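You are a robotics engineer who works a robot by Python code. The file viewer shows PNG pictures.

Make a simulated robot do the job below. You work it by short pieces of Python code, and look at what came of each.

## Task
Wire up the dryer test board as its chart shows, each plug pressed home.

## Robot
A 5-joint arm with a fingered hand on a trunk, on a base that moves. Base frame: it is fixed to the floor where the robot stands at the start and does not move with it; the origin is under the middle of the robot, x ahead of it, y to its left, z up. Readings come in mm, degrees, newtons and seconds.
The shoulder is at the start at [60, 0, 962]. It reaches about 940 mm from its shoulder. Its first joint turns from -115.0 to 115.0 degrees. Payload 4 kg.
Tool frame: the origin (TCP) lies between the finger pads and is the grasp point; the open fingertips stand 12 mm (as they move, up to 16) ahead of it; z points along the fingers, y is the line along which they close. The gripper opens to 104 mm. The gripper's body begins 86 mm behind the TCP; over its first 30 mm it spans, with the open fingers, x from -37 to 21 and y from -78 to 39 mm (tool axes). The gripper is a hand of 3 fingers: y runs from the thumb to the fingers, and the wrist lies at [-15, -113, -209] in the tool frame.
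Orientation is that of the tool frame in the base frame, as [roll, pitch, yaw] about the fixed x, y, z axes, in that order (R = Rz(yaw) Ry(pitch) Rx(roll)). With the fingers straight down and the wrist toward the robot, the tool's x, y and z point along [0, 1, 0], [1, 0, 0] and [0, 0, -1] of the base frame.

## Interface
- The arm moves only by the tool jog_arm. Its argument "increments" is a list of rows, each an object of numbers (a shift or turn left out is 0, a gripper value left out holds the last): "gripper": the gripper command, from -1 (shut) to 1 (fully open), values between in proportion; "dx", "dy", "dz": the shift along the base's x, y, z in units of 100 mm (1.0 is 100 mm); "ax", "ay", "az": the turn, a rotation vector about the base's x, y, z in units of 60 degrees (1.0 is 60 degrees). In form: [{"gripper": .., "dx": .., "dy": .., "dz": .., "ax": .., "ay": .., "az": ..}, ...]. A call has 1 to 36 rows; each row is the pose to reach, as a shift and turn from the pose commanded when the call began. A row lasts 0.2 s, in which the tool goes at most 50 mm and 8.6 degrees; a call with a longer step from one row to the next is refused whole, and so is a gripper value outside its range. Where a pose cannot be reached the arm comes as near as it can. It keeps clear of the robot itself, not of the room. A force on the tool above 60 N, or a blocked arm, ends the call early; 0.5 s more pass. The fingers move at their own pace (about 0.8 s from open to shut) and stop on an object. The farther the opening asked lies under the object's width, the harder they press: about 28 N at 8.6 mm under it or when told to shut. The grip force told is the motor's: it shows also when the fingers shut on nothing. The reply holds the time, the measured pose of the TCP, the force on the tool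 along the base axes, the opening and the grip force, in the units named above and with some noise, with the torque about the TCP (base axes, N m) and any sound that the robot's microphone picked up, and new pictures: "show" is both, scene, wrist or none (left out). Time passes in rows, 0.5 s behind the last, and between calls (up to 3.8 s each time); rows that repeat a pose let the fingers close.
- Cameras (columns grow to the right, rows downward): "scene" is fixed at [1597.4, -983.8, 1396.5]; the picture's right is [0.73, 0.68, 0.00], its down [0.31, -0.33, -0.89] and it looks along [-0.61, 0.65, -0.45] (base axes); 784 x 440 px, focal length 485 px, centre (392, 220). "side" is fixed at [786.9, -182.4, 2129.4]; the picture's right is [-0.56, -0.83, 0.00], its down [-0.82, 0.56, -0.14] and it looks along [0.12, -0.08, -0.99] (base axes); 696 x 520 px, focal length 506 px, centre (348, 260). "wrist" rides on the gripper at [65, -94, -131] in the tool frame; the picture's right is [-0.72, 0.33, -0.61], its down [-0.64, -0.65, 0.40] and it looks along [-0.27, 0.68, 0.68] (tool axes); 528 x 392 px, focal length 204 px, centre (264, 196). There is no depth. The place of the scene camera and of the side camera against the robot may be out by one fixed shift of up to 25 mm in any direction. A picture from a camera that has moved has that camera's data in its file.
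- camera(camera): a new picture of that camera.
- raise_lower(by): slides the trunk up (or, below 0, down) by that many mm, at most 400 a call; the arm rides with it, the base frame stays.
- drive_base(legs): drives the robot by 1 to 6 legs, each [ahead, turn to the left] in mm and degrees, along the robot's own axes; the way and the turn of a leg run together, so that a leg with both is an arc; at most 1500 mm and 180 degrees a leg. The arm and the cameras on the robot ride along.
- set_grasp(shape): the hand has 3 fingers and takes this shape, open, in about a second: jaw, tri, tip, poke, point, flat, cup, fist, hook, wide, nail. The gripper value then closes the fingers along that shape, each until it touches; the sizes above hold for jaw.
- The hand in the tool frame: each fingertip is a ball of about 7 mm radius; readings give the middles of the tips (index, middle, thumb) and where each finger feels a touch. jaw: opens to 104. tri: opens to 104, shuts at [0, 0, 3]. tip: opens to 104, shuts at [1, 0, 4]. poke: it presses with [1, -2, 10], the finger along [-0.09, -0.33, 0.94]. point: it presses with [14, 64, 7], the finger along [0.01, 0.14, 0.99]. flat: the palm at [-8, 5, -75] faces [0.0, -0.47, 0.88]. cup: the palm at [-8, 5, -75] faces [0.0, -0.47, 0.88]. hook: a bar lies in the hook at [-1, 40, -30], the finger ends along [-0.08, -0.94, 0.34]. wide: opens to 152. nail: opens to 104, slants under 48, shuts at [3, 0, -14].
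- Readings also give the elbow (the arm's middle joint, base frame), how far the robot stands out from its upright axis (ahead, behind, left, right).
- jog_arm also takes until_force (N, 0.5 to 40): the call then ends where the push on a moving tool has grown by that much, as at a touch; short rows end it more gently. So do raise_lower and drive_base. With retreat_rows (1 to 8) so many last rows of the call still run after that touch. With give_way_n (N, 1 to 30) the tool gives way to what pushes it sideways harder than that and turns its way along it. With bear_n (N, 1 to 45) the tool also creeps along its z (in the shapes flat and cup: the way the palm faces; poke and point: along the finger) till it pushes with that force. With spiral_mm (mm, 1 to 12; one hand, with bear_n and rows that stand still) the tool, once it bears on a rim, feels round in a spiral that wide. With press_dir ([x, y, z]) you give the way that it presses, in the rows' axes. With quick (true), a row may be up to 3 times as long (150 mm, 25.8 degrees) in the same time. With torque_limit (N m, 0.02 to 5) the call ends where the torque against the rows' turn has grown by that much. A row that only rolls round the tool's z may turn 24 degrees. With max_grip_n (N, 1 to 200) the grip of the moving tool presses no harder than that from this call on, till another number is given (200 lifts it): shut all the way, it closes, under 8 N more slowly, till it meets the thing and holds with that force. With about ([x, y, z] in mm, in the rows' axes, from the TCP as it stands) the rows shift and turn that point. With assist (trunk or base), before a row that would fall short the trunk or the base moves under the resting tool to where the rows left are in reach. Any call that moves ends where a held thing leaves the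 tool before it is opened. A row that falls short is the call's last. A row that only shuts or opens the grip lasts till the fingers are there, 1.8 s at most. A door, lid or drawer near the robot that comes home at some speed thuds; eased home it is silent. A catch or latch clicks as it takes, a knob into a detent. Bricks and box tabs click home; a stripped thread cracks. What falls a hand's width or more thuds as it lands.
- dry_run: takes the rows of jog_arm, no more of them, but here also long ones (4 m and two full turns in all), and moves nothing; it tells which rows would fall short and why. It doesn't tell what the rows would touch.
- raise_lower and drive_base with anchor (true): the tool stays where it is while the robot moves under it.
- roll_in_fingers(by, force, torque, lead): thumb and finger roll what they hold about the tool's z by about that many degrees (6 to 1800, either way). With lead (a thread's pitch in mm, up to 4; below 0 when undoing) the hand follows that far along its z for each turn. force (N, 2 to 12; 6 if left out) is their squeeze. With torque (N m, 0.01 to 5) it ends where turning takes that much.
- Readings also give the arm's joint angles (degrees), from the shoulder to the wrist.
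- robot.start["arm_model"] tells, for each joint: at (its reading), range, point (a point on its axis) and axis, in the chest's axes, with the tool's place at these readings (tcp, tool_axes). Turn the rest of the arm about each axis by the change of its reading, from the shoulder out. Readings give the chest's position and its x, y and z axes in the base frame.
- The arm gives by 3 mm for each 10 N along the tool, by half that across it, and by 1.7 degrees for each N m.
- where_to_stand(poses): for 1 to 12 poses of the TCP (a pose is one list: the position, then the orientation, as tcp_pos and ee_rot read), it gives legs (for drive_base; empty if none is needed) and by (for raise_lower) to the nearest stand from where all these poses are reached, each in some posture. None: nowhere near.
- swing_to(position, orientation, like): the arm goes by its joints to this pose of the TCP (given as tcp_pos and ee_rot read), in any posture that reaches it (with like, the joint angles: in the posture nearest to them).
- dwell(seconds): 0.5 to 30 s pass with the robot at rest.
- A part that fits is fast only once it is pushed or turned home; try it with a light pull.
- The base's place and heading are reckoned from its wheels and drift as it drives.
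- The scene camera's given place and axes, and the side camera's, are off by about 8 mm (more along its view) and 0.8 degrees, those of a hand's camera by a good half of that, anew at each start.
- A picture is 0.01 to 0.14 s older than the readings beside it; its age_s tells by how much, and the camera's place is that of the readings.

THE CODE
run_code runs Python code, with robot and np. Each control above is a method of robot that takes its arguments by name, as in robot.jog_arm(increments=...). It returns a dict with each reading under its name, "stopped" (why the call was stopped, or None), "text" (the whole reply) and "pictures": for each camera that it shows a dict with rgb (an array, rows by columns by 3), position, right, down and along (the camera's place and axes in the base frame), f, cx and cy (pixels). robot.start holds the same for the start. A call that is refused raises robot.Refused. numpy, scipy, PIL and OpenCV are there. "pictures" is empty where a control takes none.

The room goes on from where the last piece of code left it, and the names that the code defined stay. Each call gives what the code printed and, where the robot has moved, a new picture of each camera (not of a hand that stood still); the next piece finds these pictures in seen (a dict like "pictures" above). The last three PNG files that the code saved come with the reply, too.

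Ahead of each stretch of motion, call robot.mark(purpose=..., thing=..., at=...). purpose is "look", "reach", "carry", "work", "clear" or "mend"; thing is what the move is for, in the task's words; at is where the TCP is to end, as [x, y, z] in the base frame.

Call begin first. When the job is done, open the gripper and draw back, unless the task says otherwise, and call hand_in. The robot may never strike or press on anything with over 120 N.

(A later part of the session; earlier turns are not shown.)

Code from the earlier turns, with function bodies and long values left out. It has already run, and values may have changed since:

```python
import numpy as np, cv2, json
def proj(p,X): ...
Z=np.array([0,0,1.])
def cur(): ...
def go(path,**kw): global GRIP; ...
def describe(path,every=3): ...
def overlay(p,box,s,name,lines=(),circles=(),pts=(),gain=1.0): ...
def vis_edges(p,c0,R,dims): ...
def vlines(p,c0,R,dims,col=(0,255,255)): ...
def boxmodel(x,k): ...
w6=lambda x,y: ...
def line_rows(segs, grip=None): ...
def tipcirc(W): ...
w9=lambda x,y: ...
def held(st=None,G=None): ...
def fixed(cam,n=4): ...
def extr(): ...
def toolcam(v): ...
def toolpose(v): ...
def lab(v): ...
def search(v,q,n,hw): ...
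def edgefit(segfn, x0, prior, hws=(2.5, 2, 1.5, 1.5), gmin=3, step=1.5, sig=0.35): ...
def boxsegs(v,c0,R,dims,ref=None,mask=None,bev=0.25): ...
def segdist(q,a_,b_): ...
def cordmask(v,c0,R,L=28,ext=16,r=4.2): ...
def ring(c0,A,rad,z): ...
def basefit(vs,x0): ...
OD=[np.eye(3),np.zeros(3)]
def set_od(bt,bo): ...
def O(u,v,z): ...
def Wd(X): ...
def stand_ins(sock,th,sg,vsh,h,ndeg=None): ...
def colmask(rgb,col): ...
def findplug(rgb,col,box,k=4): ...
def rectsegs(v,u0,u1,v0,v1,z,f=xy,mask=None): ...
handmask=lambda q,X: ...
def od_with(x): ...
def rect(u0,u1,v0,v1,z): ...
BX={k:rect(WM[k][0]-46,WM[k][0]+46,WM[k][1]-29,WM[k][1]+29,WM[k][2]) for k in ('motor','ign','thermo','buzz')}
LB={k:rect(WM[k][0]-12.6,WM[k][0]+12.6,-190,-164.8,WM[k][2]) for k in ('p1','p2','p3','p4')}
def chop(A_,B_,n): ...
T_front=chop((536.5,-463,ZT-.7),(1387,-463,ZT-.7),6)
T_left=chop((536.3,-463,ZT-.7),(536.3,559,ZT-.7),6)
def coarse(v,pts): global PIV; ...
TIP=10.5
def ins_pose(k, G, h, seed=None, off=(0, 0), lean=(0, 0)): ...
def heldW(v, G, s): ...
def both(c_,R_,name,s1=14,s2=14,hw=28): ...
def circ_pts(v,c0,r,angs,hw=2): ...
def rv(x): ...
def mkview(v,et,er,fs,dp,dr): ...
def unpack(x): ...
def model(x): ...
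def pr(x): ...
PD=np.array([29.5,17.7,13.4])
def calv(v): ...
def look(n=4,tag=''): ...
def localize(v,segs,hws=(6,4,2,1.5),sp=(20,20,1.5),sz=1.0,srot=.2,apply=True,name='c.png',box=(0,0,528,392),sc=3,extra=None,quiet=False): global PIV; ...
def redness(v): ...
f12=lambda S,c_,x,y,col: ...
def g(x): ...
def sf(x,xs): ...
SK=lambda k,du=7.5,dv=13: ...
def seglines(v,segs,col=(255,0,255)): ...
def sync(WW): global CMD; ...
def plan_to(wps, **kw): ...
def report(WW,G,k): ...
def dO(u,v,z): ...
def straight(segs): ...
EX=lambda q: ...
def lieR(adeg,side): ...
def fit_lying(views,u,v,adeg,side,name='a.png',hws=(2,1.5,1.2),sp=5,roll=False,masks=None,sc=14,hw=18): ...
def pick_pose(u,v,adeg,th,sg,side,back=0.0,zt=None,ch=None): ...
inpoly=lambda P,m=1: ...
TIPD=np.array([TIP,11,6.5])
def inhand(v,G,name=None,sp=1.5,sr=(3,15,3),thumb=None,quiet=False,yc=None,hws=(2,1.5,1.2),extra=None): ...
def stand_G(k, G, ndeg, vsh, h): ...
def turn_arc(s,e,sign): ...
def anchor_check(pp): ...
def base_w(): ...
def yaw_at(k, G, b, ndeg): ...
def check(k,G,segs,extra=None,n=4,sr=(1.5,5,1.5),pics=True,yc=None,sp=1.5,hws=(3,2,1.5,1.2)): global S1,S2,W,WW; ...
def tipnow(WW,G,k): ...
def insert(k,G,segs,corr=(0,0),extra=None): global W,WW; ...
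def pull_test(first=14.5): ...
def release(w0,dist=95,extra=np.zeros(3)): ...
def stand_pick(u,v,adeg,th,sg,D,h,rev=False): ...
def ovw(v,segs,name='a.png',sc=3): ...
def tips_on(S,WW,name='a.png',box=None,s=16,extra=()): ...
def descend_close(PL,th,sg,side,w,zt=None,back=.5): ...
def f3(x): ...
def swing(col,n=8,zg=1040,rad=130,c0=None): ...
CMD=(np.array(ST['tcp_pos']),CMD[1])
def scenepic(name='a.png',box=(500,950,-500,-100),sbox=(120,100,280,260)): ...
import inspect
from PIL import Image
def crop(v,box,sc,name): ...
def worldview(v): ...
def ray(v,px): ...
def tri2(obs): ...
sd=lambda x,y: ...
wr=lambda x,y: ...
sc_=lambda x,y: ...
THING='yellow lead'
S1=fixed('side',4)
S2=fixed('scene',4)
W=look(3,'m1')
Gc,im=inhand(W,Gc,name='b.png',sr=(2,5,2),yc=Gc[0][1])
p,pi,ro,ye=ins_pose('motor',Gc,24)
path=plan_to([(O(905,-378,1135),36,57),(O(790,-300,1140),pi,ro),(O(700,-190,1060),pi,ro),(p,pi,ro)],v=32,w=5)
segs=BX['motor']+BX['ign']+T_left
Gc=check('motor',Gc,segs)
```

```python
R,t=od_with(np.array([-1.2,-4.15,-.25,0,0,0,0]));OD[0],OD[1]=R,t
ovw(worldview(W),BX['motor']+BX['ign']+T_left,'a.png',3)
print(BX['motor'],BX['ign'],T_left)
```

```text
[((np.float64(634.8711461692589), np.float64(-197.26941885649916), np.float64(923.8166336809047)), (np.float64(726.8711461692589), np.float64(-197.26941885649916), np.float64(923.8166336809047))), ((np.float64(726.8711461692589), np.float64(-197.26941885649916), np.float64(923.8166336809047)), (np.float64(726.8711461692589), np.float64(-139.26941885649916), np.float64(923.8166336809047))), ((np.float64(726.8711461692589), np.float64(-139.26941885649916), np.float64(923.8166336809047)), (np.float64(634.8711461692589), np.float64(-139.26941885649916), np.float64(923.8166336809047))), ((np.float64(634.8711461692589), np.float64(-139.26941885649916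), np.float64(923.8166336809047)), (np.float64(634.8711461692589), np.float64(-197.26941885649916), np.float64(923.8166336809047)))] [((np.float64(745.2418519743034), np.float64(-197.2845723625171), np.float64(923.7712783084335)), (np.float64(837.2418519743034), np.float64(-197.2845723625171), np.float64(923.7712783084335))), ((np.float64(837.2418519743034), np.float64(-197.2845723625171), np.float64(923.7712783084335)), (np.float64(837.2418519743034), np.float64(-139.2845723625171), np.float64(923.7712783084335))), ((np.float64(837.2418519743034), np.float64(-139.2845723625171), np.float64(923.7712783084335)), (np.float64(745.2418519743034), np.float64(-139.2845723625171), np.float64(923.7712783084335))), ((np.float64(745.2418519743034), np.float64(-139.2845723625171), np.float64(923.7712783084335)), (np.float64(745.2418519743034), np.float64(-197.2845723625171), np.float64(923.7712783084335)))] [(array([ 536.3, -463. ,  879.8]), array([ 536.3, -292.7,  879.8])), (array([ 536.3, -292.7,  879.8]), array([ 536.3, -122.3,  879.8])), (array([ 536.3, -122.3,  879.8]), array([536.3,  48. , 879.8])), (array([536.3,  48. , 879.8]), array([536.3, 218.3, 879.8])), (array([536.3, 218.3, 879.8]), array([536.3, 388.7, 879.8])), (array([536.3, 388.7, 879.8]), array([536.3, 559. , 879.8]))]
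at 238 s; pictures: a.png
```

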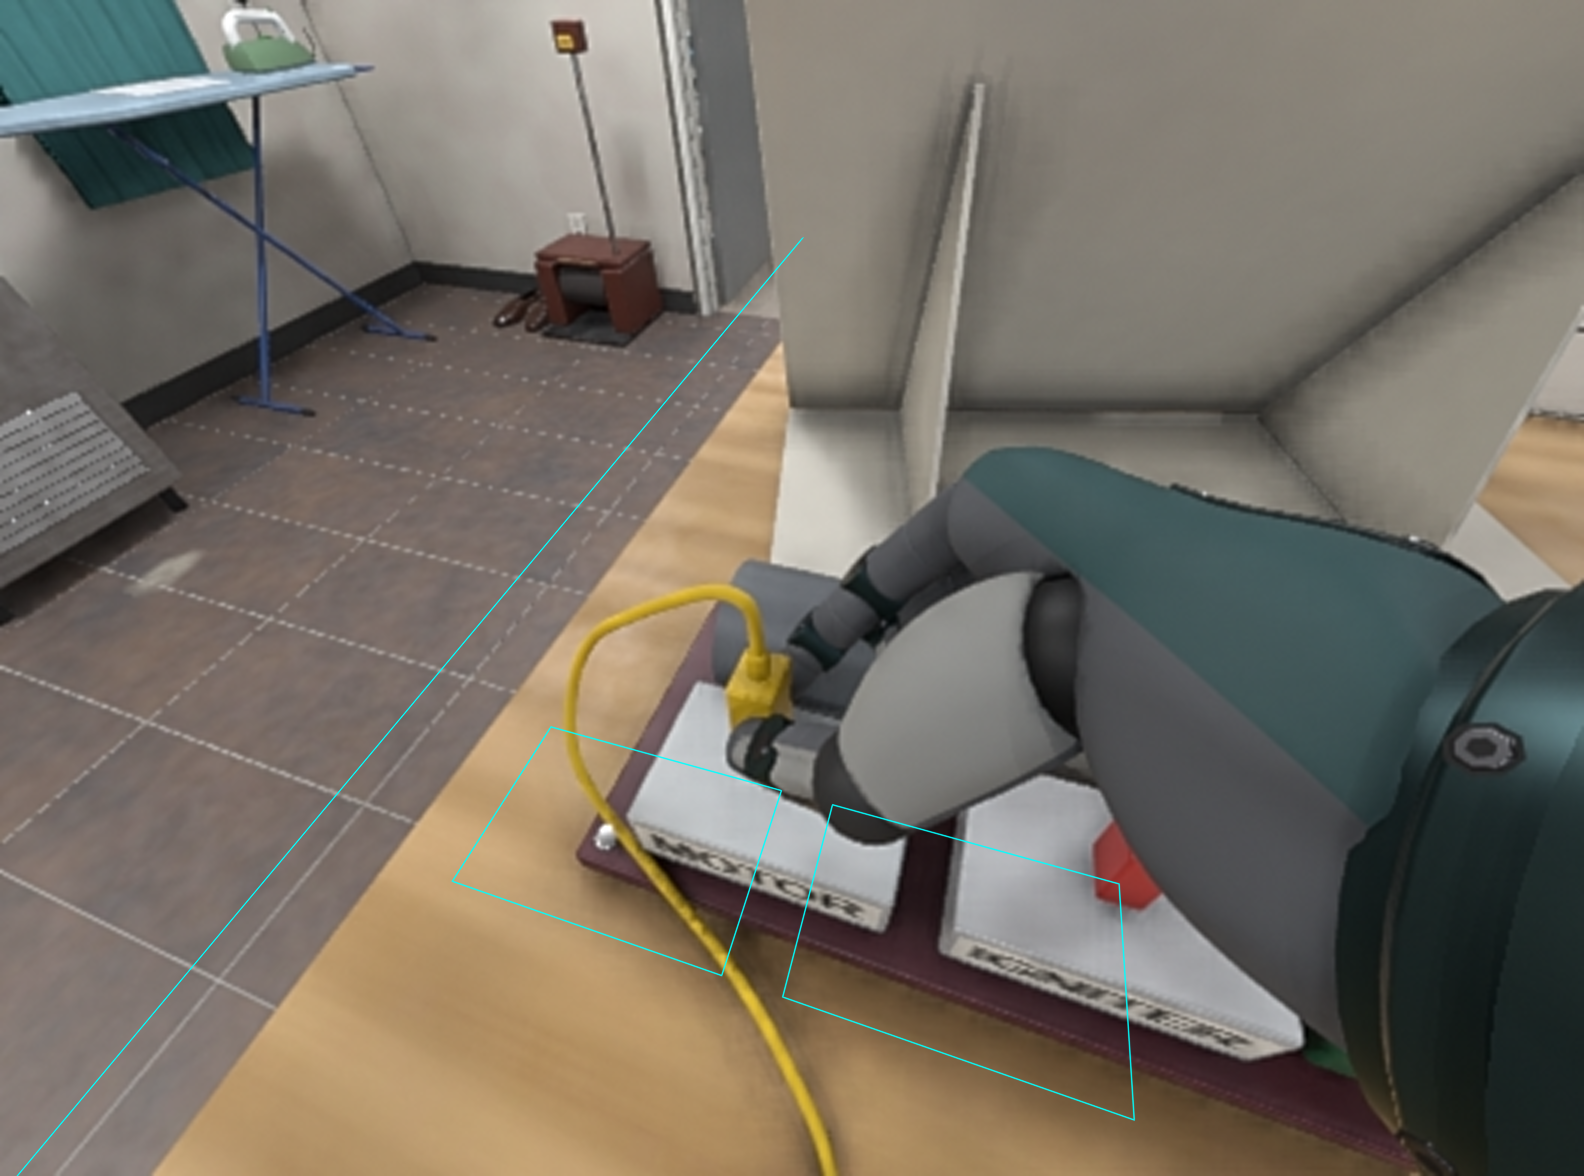

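```python
ovw(W,BX['motor']+BX['ign']+T_left,'a.png',3)
WW=localize(W,BX['motor']+BX['ign']+T_left[:3],hws=(3,2,1.5,1.2),sp=(3,3,.3),name='b.png',sz=3,apply=False,box=(150,180,450,392),sc=5)
```

```text
localize [1.18, 4.18, 0.25, 6.85, 0.14, -1.16, -0.11] sd [0.11, 0.1, 0.17, 0.2] rms 0.21 199
at 238 s; pictures: a.png, b.png
```

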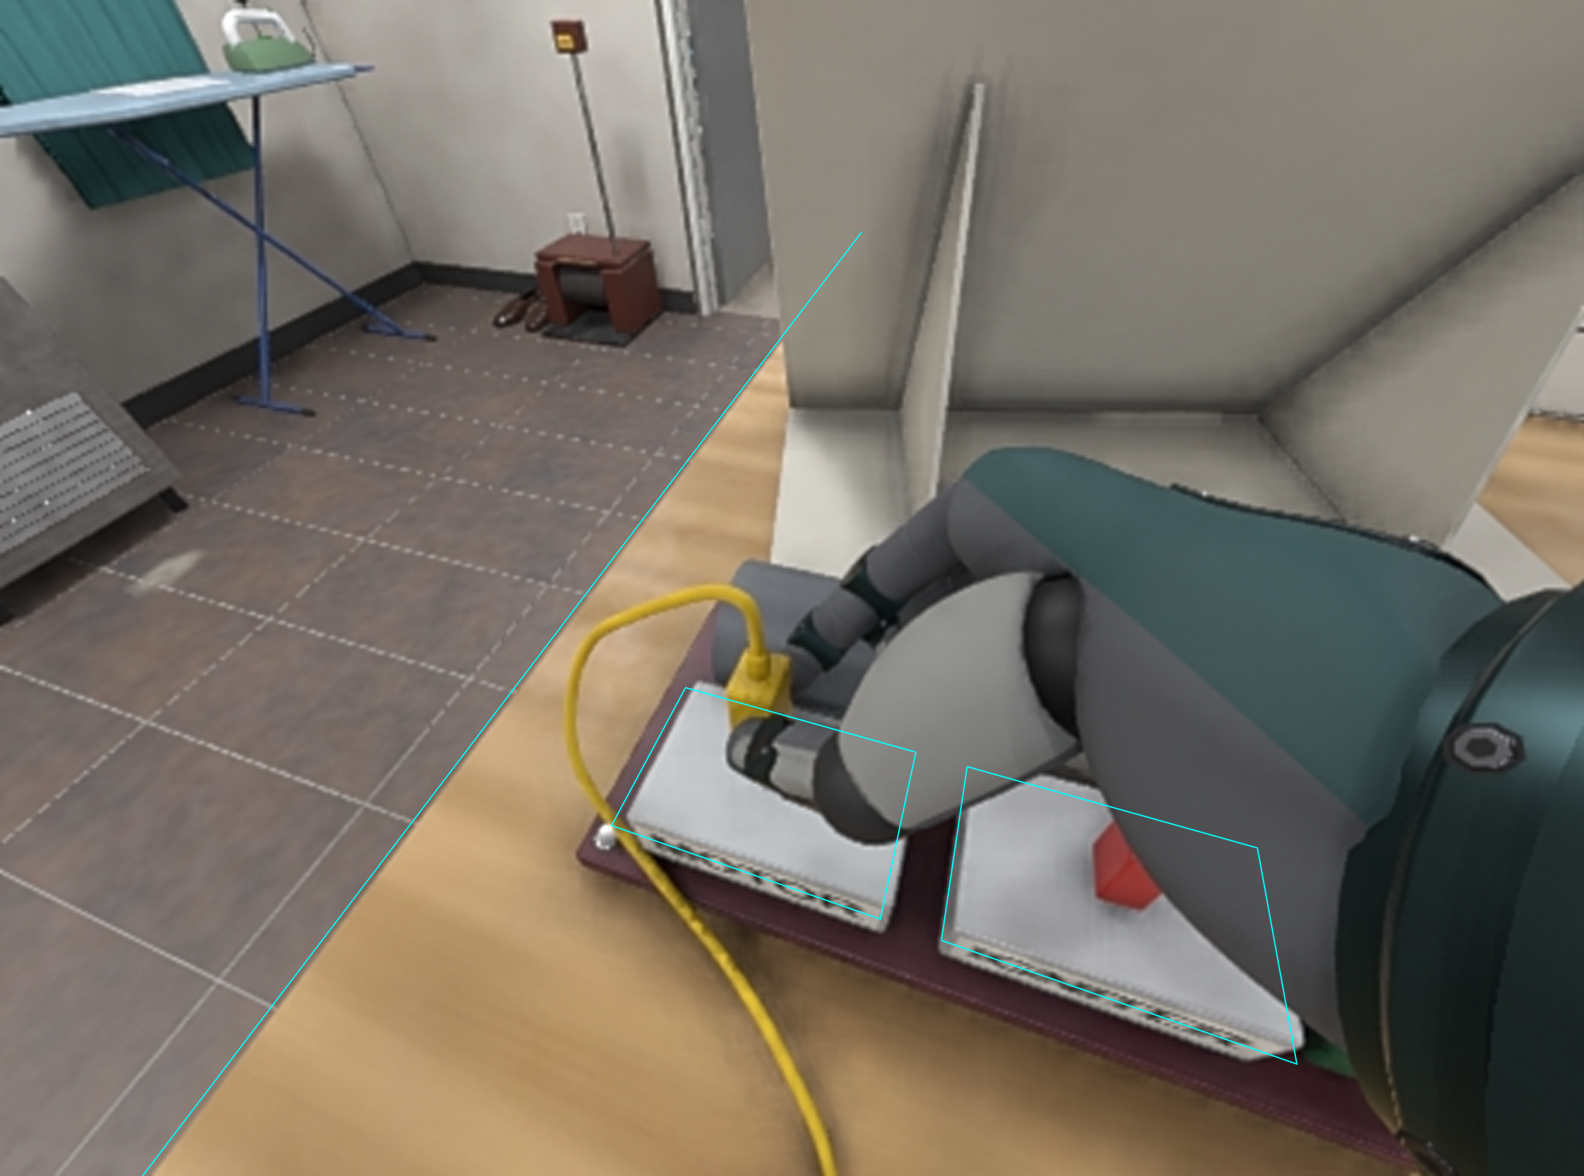

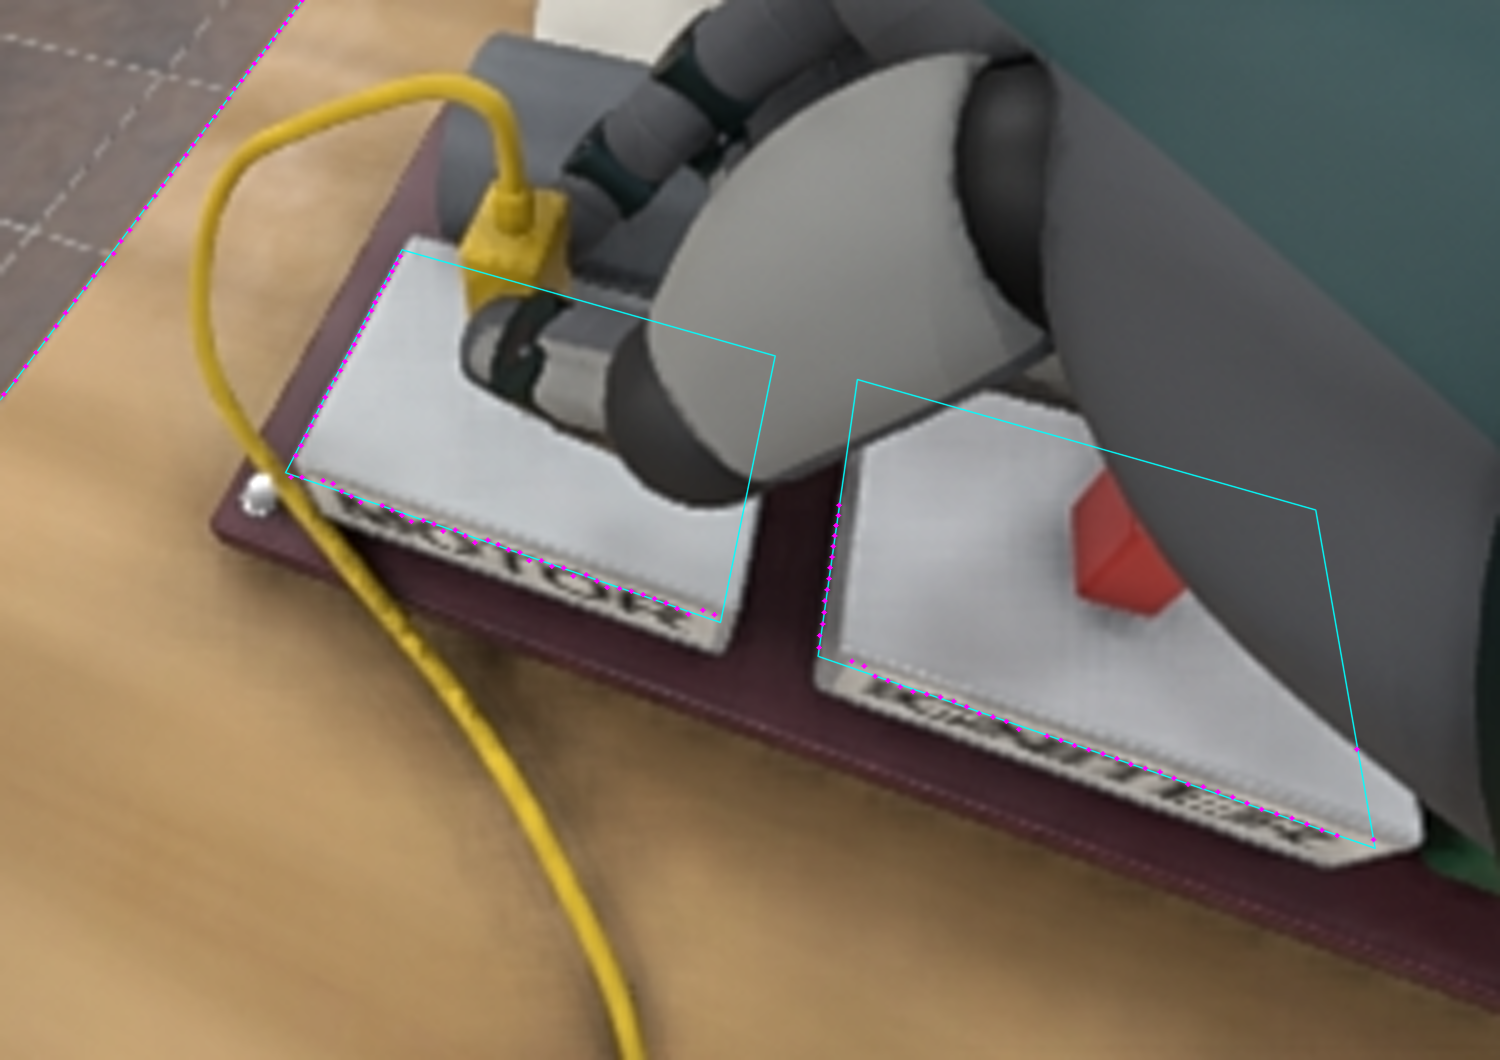

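```python
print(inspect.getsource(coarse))
P5=lambda x,y:(150+x/5-.5,180+y/5-.5)
m=BX['motor'];g=BX['ign']
coarse(W,[(m[3][0],P5(413,236)),(m[0][0],P5(297,463)),(m[1][0],P5(733,604)),(g[0][0],P5(838,650)),(g[1][0],P5(1425,835))])
WW=localize(W,BX['motor']+BX['ign']+T_left[:3],hws=(1.5,1.2,1.2),sp=(3,3,.5),name='b.png',sz=3,apply=True,box=(150,180,450,392),sc=5)
c_,R_=report(WW,Gc,'motor');both(c_,R_,'a.png',12,12,18)
```

```text
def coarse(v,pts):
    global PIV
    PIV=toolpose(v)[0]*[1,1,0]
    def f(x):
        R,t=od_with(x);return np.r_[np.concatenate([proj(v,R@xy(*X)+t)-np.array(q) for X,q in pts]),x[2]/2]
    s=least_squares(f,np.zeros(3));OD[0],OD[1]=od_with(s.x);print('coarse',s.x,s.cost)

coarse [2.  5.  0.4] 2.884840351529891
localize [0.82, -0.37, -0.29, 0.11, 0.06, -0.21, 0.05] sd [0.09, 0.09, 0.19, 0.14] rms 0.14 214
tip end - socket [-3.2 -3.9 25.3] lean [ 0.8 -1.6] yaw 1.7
at 238 s; pictures: b.png, a.png
```

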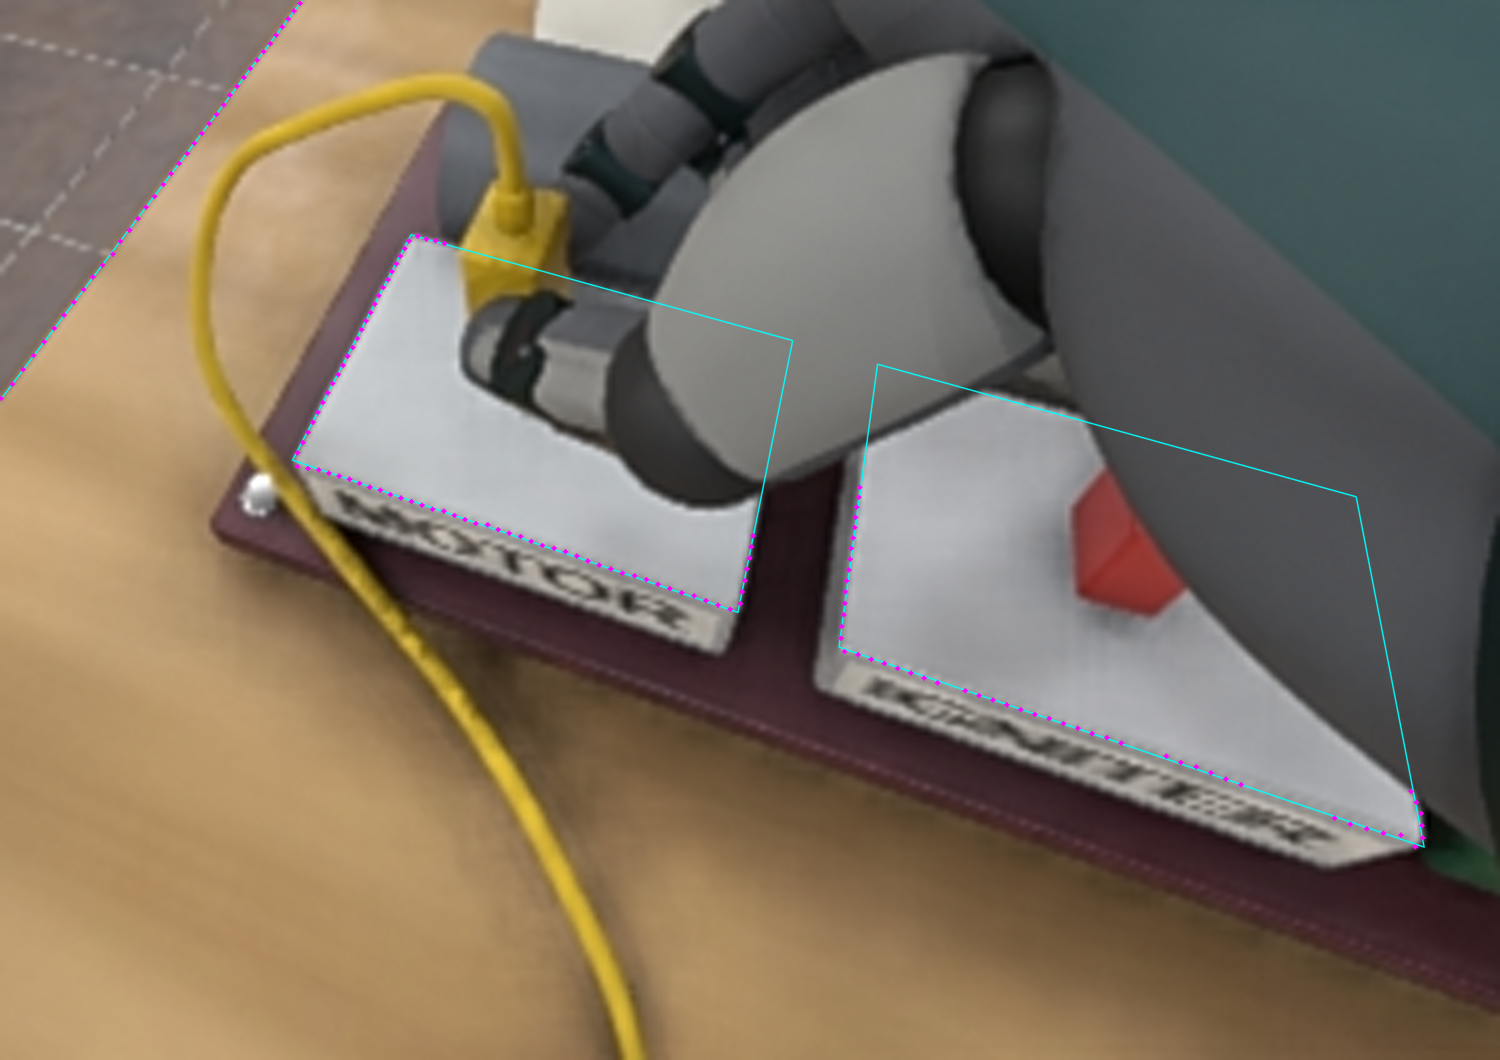

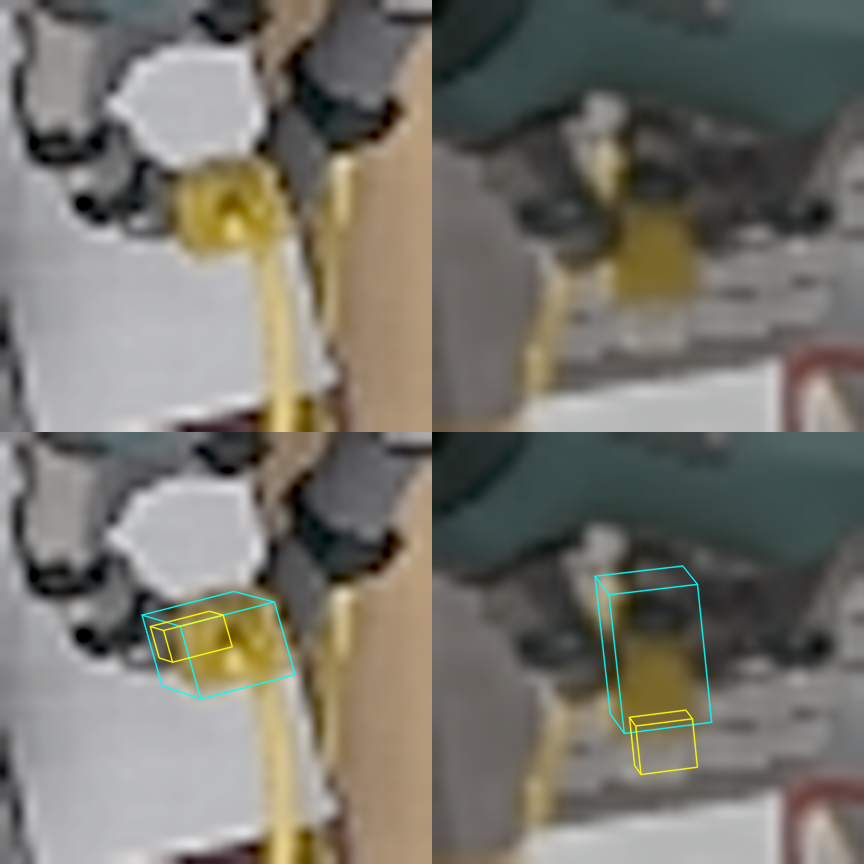

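```python
sync(WW)
p,pi,ro,ye=ins_pose('motor',Gc,3,off=(-.6,1.6),lean=(0,0));print(Wd(p),pi,ro,ye,cur())
path=plan_to([(p+10*Z,pi,ro),(p,pi,ro)],v=8,w=2)
r=go(path,until_force=4)
segs=BX['motor']+BX['ign']+T_left[:3]
Gc=check('motor',Gc,segs,hws=(2,1.5,1.2))
S2=fixed('scene',10);c_,R_=report(WW,Gc,'motor');q=proj(S2,c_);print(q)
box=(int(q[0])-14,int(q[1])-10,int(q[0])+14,int(q[1])+20)
a=overlay(S2,box,22,None,gain=1.5);b=overlay(S2,box,22,None,vlines(S2,c_,R_,PD)+vlines(S2,c_+R_[:,0]*(PD[0]/2+TIP/2),R_,TIPD,(255,255,0))+seglines(S2,SK('motor',7.4,11.6)),gain=1.5)
im=Image.new('RGB',(a.width*2,a.height));im.paste(a,(0,0));im.paste(b,(a.width,0));im.save('c.png')
```

```text
[ 686.4 -167.7  952.9] 37.80073208060288 57.36093486731574 1.8945913563191539 (array([ 529.6, -418.7,  974.5]), np.float64(39.567000585296746), np.float64(58.095625829433786))
stopped: None | t 239.4 | tcp(uv) [ 647.8 -192.2  950.8] rot [-177.6, -42.0, 158.4] F [0.0, -0.4, -0.1] M [0.04, 0.01, 0.01] w 15.3 f 28.4
   q [-9.4, 78.9, 0.0, 43.6, 0.0, 5.2, 57.8] base [1292.9 -822.8  124.5] chest z 1229.5 tips [[1.1, 12.7, 2.7], [-7.3, -2.9, -58.0], [1.3, -12.0, 0.9]] {'touch': [[0.9, 11.6, 3.0], None, [1.3, -7.4, 2.6]], "joints allow a turn about the tool's z of": [0.0, 0.0]}
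   cmd-meas [ 0.6 -0.6  1.2] [ 0.2 -0.4  0.3]
localize [-1.1, -1.57, 0.0, 2.08, 0.03, -0.48, -0.0] sd [0.07, 0.1, 0.17, 0.2] rms 0.13 214
in hand: centre [4.  1.1 4.8] tilt 49.0 axis y 1.6 spin 2.4 change [ 0.   0.1  0.1  0.2  0.8 -0.2] sd [0.3 0.4 0.5 0.8 0.6 0.6] rms 0.28 79
tip end - socket [-0.4  2.4  3.1] lean [ 0. -0.] yaw 1.6
tip end - socket [-0.9  2.5  3. ] lean [-0.8 -0. ] yaw 1.8
tip end - socket [-0.9  2.5  3. ] lean [-0.8 -0. ] yaw 1.8
[253.2 169.7]
Traceback (most recent call last):
  File "code86", line 10, in <module>
    im=Image.new('RGB',(a.width*2,a.height));im.paste(a,(0,0));im.paste(b,(a.width,0));im.save('c.png')
                        ^^^^^^^
AttributeError: 'numpy.ndarray' object has no attribute 'width'
at 239 s; pictures: scene, wrist, side, a.png, b.png
```

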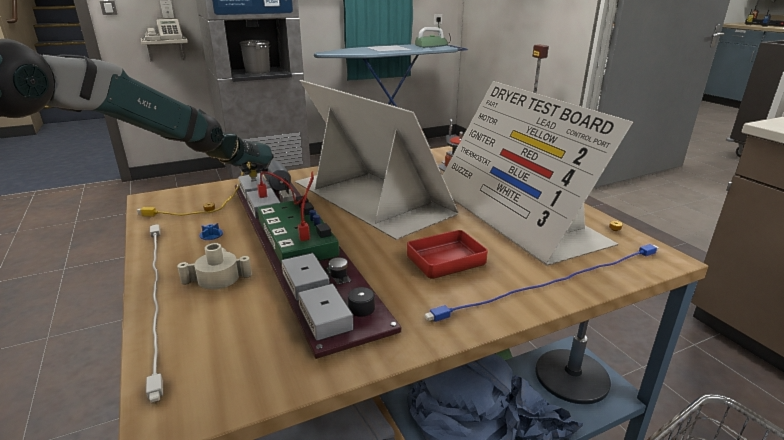

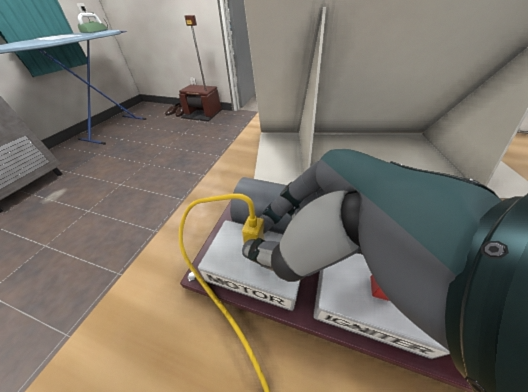

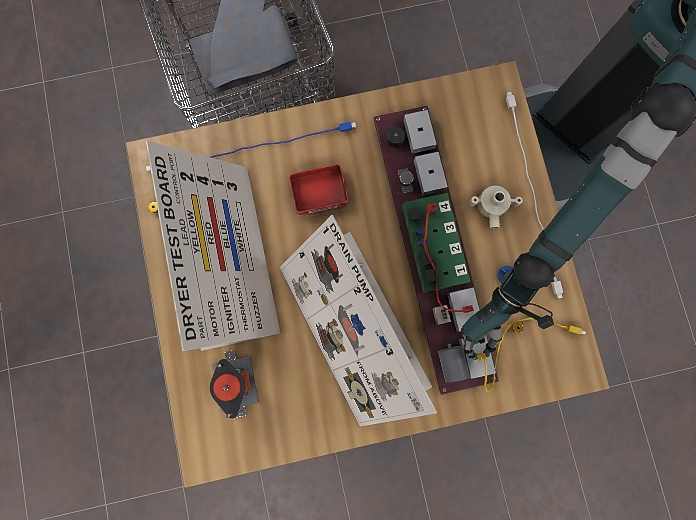

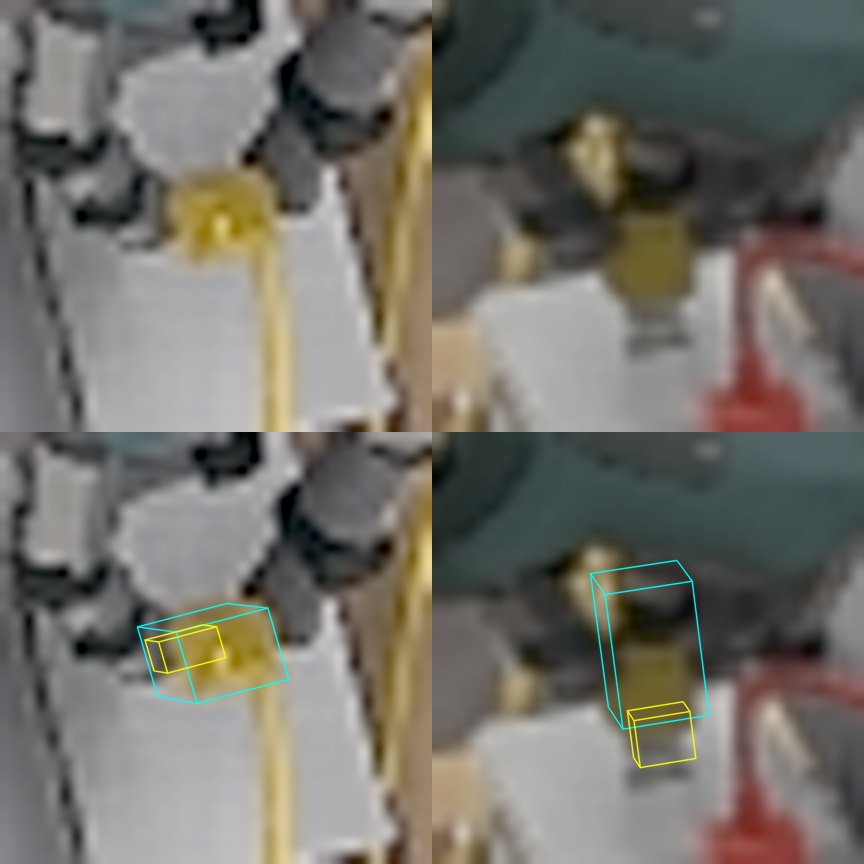

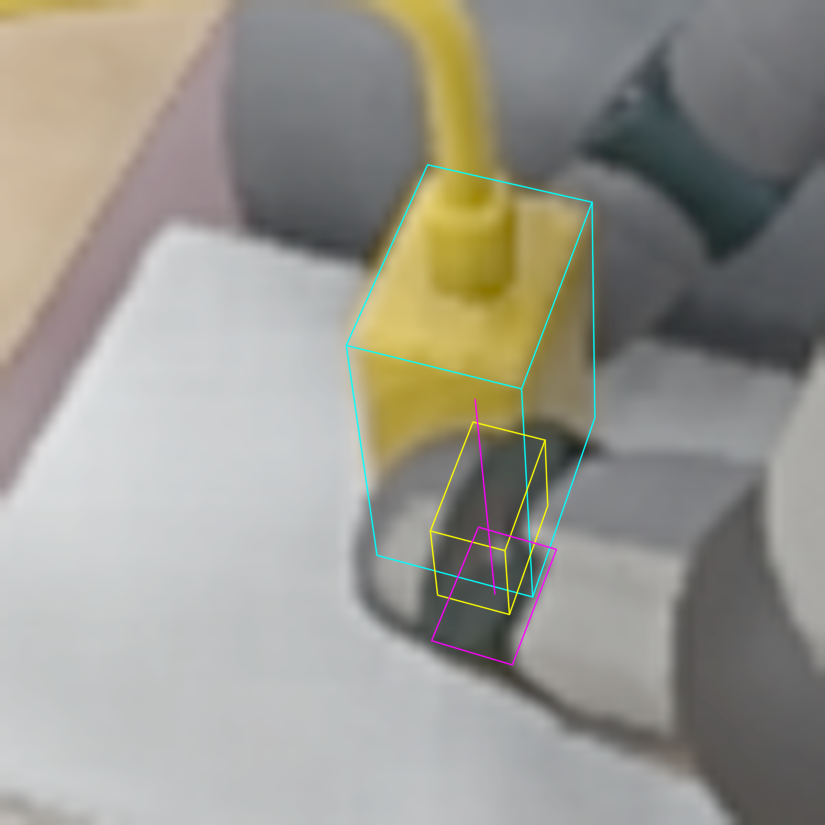

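```python
def insert(k,G,segs,corr=(0,0),extra=None,thr=-1.8,hws=(2,1.5,1.2)):
    global W,WW
    h0=tipnow(WW,G,k)[2];robot.mark(purpose='work',thing=THING,at=[float(x) for x in CMD[0]-(h0+10)*Z])
    d=dO(corr[0],corr[1],-min(1.5,max(h0-1.5,0)));r=go(straight([(d,1.3),(dO(corr[0],corr[1],-(h0+11)),1.3)]),until_force=7)
    W=look(2,'in');WW=localize(W,segs,hws=hws,sp=(3,3,.3),name=None,extra=extra,sz=3);G2,_=inhand(W,G,sr=(1.5,5,1.5),yc=G[0][1],quiet=True)
    t=tipnow(WW,G2,k);print('tip',t)
    if t[2]>thr and not r.get('heard'): print('NOT IN');return False,G2
    r=go(straight([(dO(0,0,-(t[2]+10+11)),1.5)]),until_force=24);print('heard',r.get('heard'))
    return r,G2
THING='yellow plug into the motor'
r,G2=insert('motor',Gc,segs,corr=(.3,-.4))
G3=check('motor',G2,segs,hws=(2,1.5,1.2))
```

```text
stopped: stopped in row 12: the force on the tool changed by as much as was asked; the commanded pose now lies on the row's line, as far along as the tool got | t 242.4 | tcp(uv) [ 648.1 -191.1  944.1] rot [-177.7, -42.1, 158.5] F [-0.3, 0.1, 2.4] M [-0.02, 0.03, -0.03] w 15.1 f 28.0
   q [-9.3, 80.0, 0.0, 42.6, 0.0, 5.0, 57.8] base [1293.2 -823.1  124.5] chest z 1229.4 tips [[1.1, 12.7, 2.7], [-7.3, -2.9, -58.0], [1.0, -12.0, 2.7]] {'touch': [[0.9, 9.9, 2.7], None, [1.5, -8.1, 1.6]], "joints allow a turn about the tool's z of": [0.0, 0.0], 'stopped in row 12': "the force on the tool changed by as much as was asked; the commanded pose now lies on the row's line, as far along as the tool got"}
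   cmd-meas [ 0.6 -2.2 -6.1] [ 0.2 -0.5  0.2]
localize [0.36, 0.1, 0.03, 2.39, 0.09, -0.44, -0.01] sd [0.06, 0.09, 0.17, 0.2] rms 0.20 194
tip [-0.9  6.1 -3.8]
stopped: None | t 245.2 | tcp(uv) [ 647.4 -191.9  936.9] rot [-178.5, -42.7, 158.9] F [0.9, -0.2, 17.6] M [0.1, -0.01, 0.02] w 16.0 f 27.9
   q [-9.3, 81.5, 0.0, 41.4, 0.0, 4.0, 57.9] base [1295.2 -825.1  124.5] chest z 1230.6 tips [[1.9, 11.6, 3.2], [-7.3, -2.9, -58.0], [1.6, -13.0, 2.5]] {'touch': [[1.7, 10.1, 2.2], None, [2.1, -8.5, 1.8]], "joints allow a turn about the tool's z of": [0.0, 0.0], 'heard': 'snap'}
   cmd-meas [  0.7   0.8 -10. ] [-0.6 -0.6  0.1]
heard snap
localize [-0.41, 1.13, -0.03, 2.85, 0.03, -0.4, 0.01] sd [0.06, 0.1, 0.17, 0.18] rms 0.15 206
in hand: centre [5.1 1.  4.8] tilt 49.3 axis y 4.4 spin -0.6 change [ 1.  -0.2 -0.5 -3.2 -0.9 -0.8] sd [0.3 0.3 0.4 0.8 0.6 0.6] rms 0.21 80
tip end - socket [ -1.8   2.9 -10.5] lean [-2.8  0.5] yaw 0.2
tip end - socket [-1.7  4.  -9.4] lean [-1.8  3.4] yaw -1.3
at 245 s; pictures: scene, wrist, side, a.png, b.png
```

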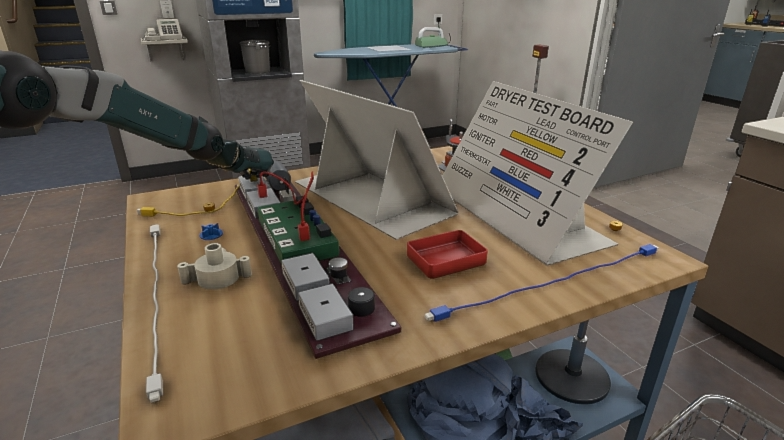

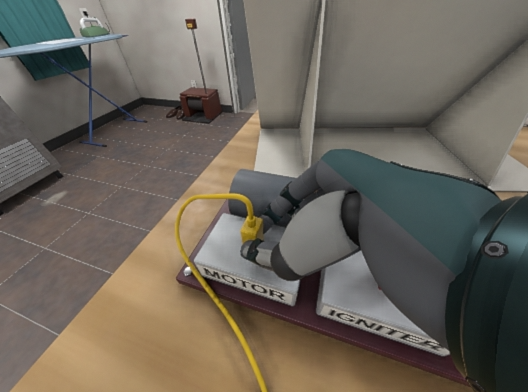

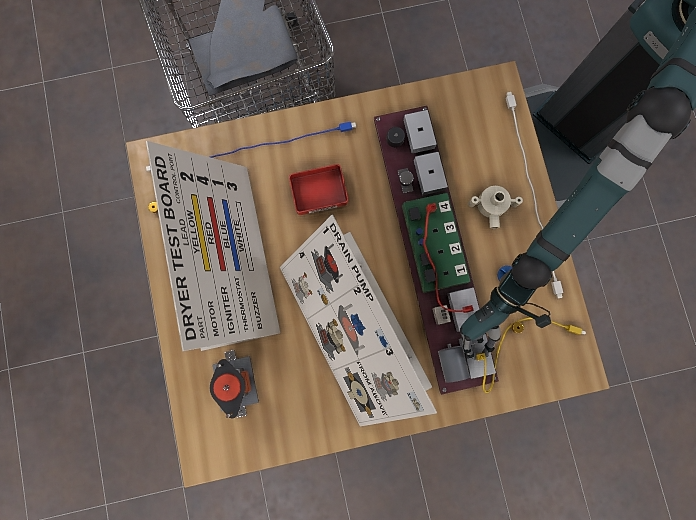

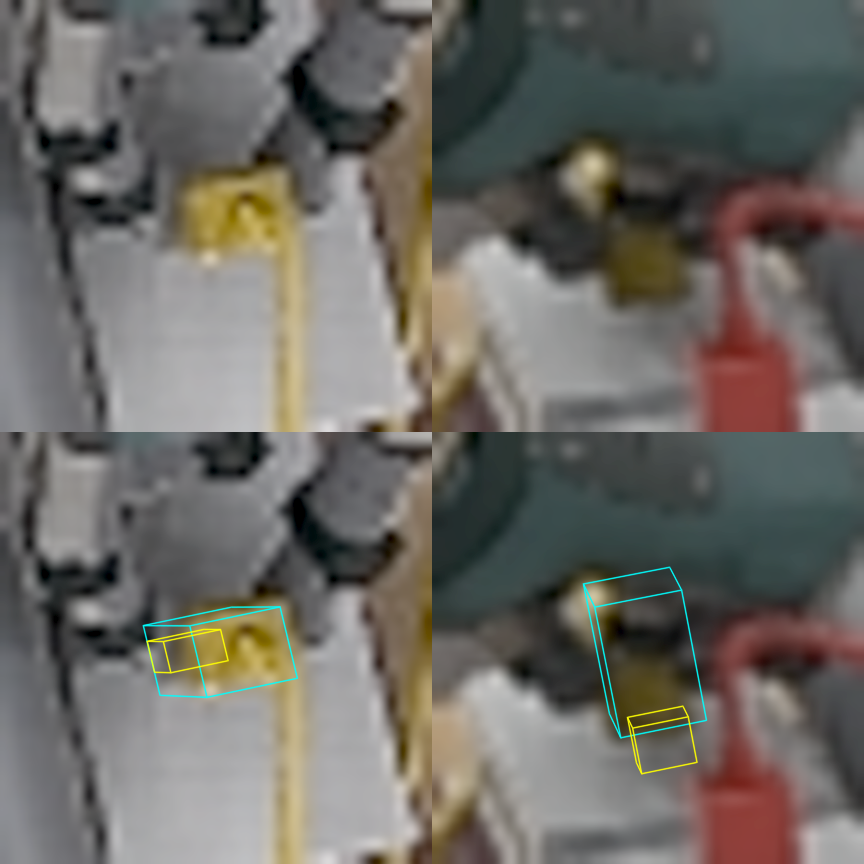

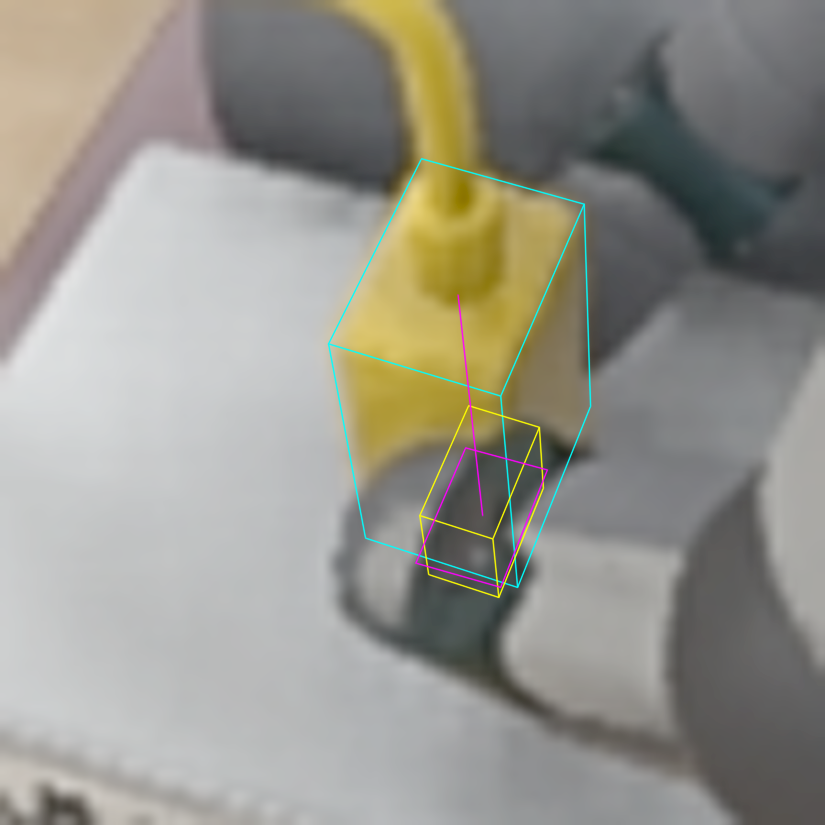

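```python
f=pull_test();print('pull',f)
W=look(2,'pt');WW=localize(W,segs,hws=(2,1.5,1.2),sp=(3,3,.3),name=None,sz=3);G4,_=inhand(W,G3,sr=(2,5,2),yc=G3[0][1],quiet=True);t=tipnow(WW,G4,'motor');print(t)
if f<-1.8 and t[2]<-7:
    r=release(17,extra=25*Z)
    S1=fixed('side',4);S2=fixed('scene',4);scenepic('c.png')
```

```text
stopped: None | t 246.7 | tcp(uv) [ 647.4 -191.9  939.8] rot [-177.7, -42.1, 158.4] F [-3.0, 2.1, -1.3] M [0.08, -0.01, -0.04] w 16.1 f 28.2
   q [-9.3, 80.3, 0.0, 42.8, 0.0, 4.5, 57.8] base [1292.1 -822.   124.5] chest z 1228.6 tips [[1.1, 12.0, 3.1], [-7.3, -2.9, -58.0], [1.4, -13.5, 1.9]] {'mean force': [-2.92, 2.11, -1.06], 'touch': [[1.2, 10.1, 2.5], None, [1.0, -8.0, 2.3]], "joints allow a turn about the tool's z of": [0.0, 0.0]}
   cmd-meas [0.7 0.8 1.6] [ 0.  -0.   0.1]
stopped: None | t 247.4 | tcp(uv) [ 647.4 -191.9  940.1] rot [-177.5, -42.1, 158.3] F [-2.5, 1.8, -4.1] M [0.04, -0.01, -0.04] w 16.0 f 27.9
   q [-9.3, 80.1, 0.0, 43.0, 0.0, 4.6, 57.8] base [1291.7 -821.8  124.5] chest z 1228.7 tips [[1.1, 12.0, 3.1], [-7.3, -2.9, -58.0], [1.4, -13.5, 1.9]] {'mean force': [-2.14, 2.62, -2.36], 'touch': [[1.4, 10.1, 2.9], None, [1.1, -8.7, 2.2]], "joints allow a turn about the tool's z of": [0.0, 0.0]}
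   cmd-meas [0.7 0.8 2.7] [ 0.1 -0.   0.1]
pull -2.36
localize [0.34, -0.7, -0.01, 1.58, 0.01, -0.39, 0.01] sd [0.07, 0.1, 0.17, 0.19] rms 0.16 207
[-1.7  4.2 -9.3]
stopped: None | t 250.3 | tcp(uv) [ 710.7 -191.4 1035.4] rot [-177.9, -42.1, 155.4] F [-0.3, 0.2, 0.0] M [0.0, -0.01, -0.02] w 36.3 f 0.0
   q [-5.9, 59.6, 0.0, 67.7, 0.0, 0.1, 57.6] base [1292.5 -822.3  124.5] chest z 1228.7 tips [[0.2, 24.2, 4.3], [-8.9, -4.2, -46.3], [0.1, -25.5, 2.1]] {"joints allow a turn about the tool's z of": [0.0, 0.0]}
   cmd-meas [1.  4.  0.9] [-0.1  0.  -0.2]
at 250 s; pictures: scene, wrist, side, c.png
```

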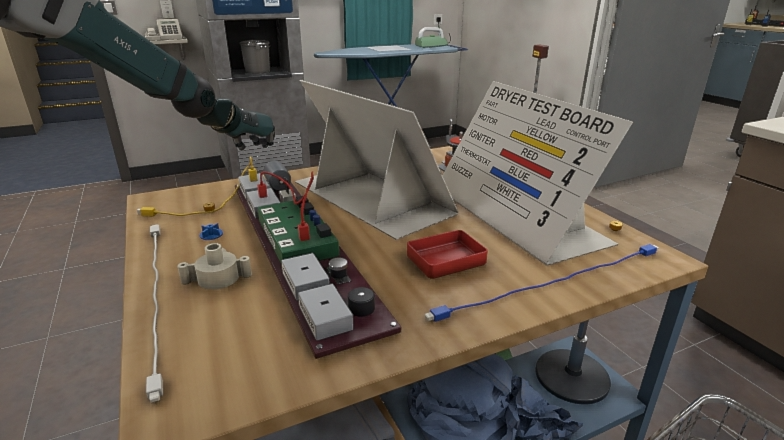

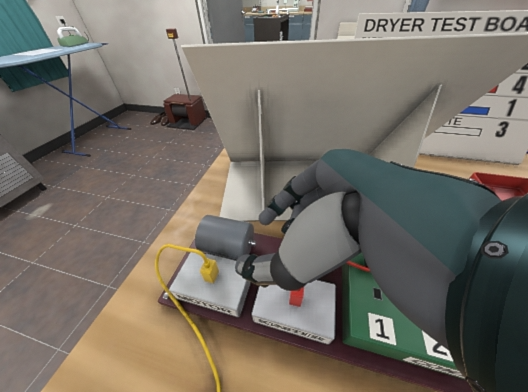

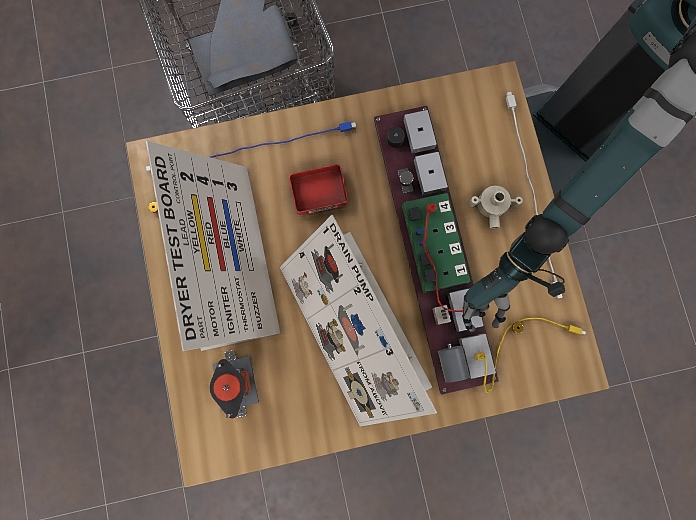

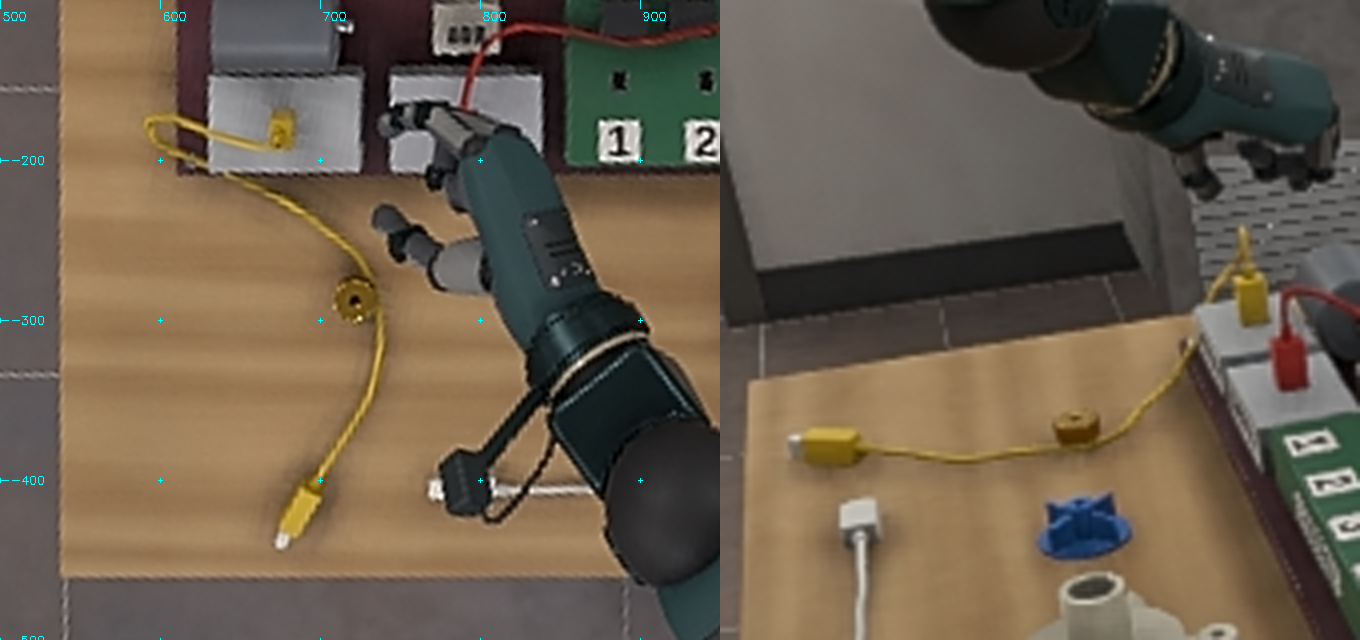

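```python
S1=fixed('side',8);S2=fixed('scene',8)
PLa=fit_lying([S1,S2],686,-418,240,False,name='a.png');print(PLa)
PLb=fit_lying([S1,S2],686,-418,240,True,name='b.png');print(PLb)
```

```text
lying [ 689.1 -419.8  243.5   -0.8    0.7    0. ] sd [0.2 0.3 1.6 0.2 0.5 0.5] rms 0.34 74
(array([ 689.1, -419.8,  243.5,   -0.8,    0.7,    0. ]), array([ 489.6, -641.4,  886.4]), array([[-0.7,  0.7, -0. ],
       [-0.7, -0.7,  0. ],
       [-0. ,  0. ,  1. ]]))
lying [ 688.2 -415.7  239.7    0.4    0.3   -0. ] sd [0.2 0.2 1.1 0.2 0.5 0.5] rms 0.26 99
(array([ 688.2, -415.7,  239.7,    0.4,    0.3,   -0. ]), array([ 490.2, -637.3,  889.8]), array([[-0.8, -0. , -0.6],
       [-0.6,  0. ,  0.8],
       [-0. ,  1. , -0. ]]))
at 250 s; pictures: a.png, b.png
```

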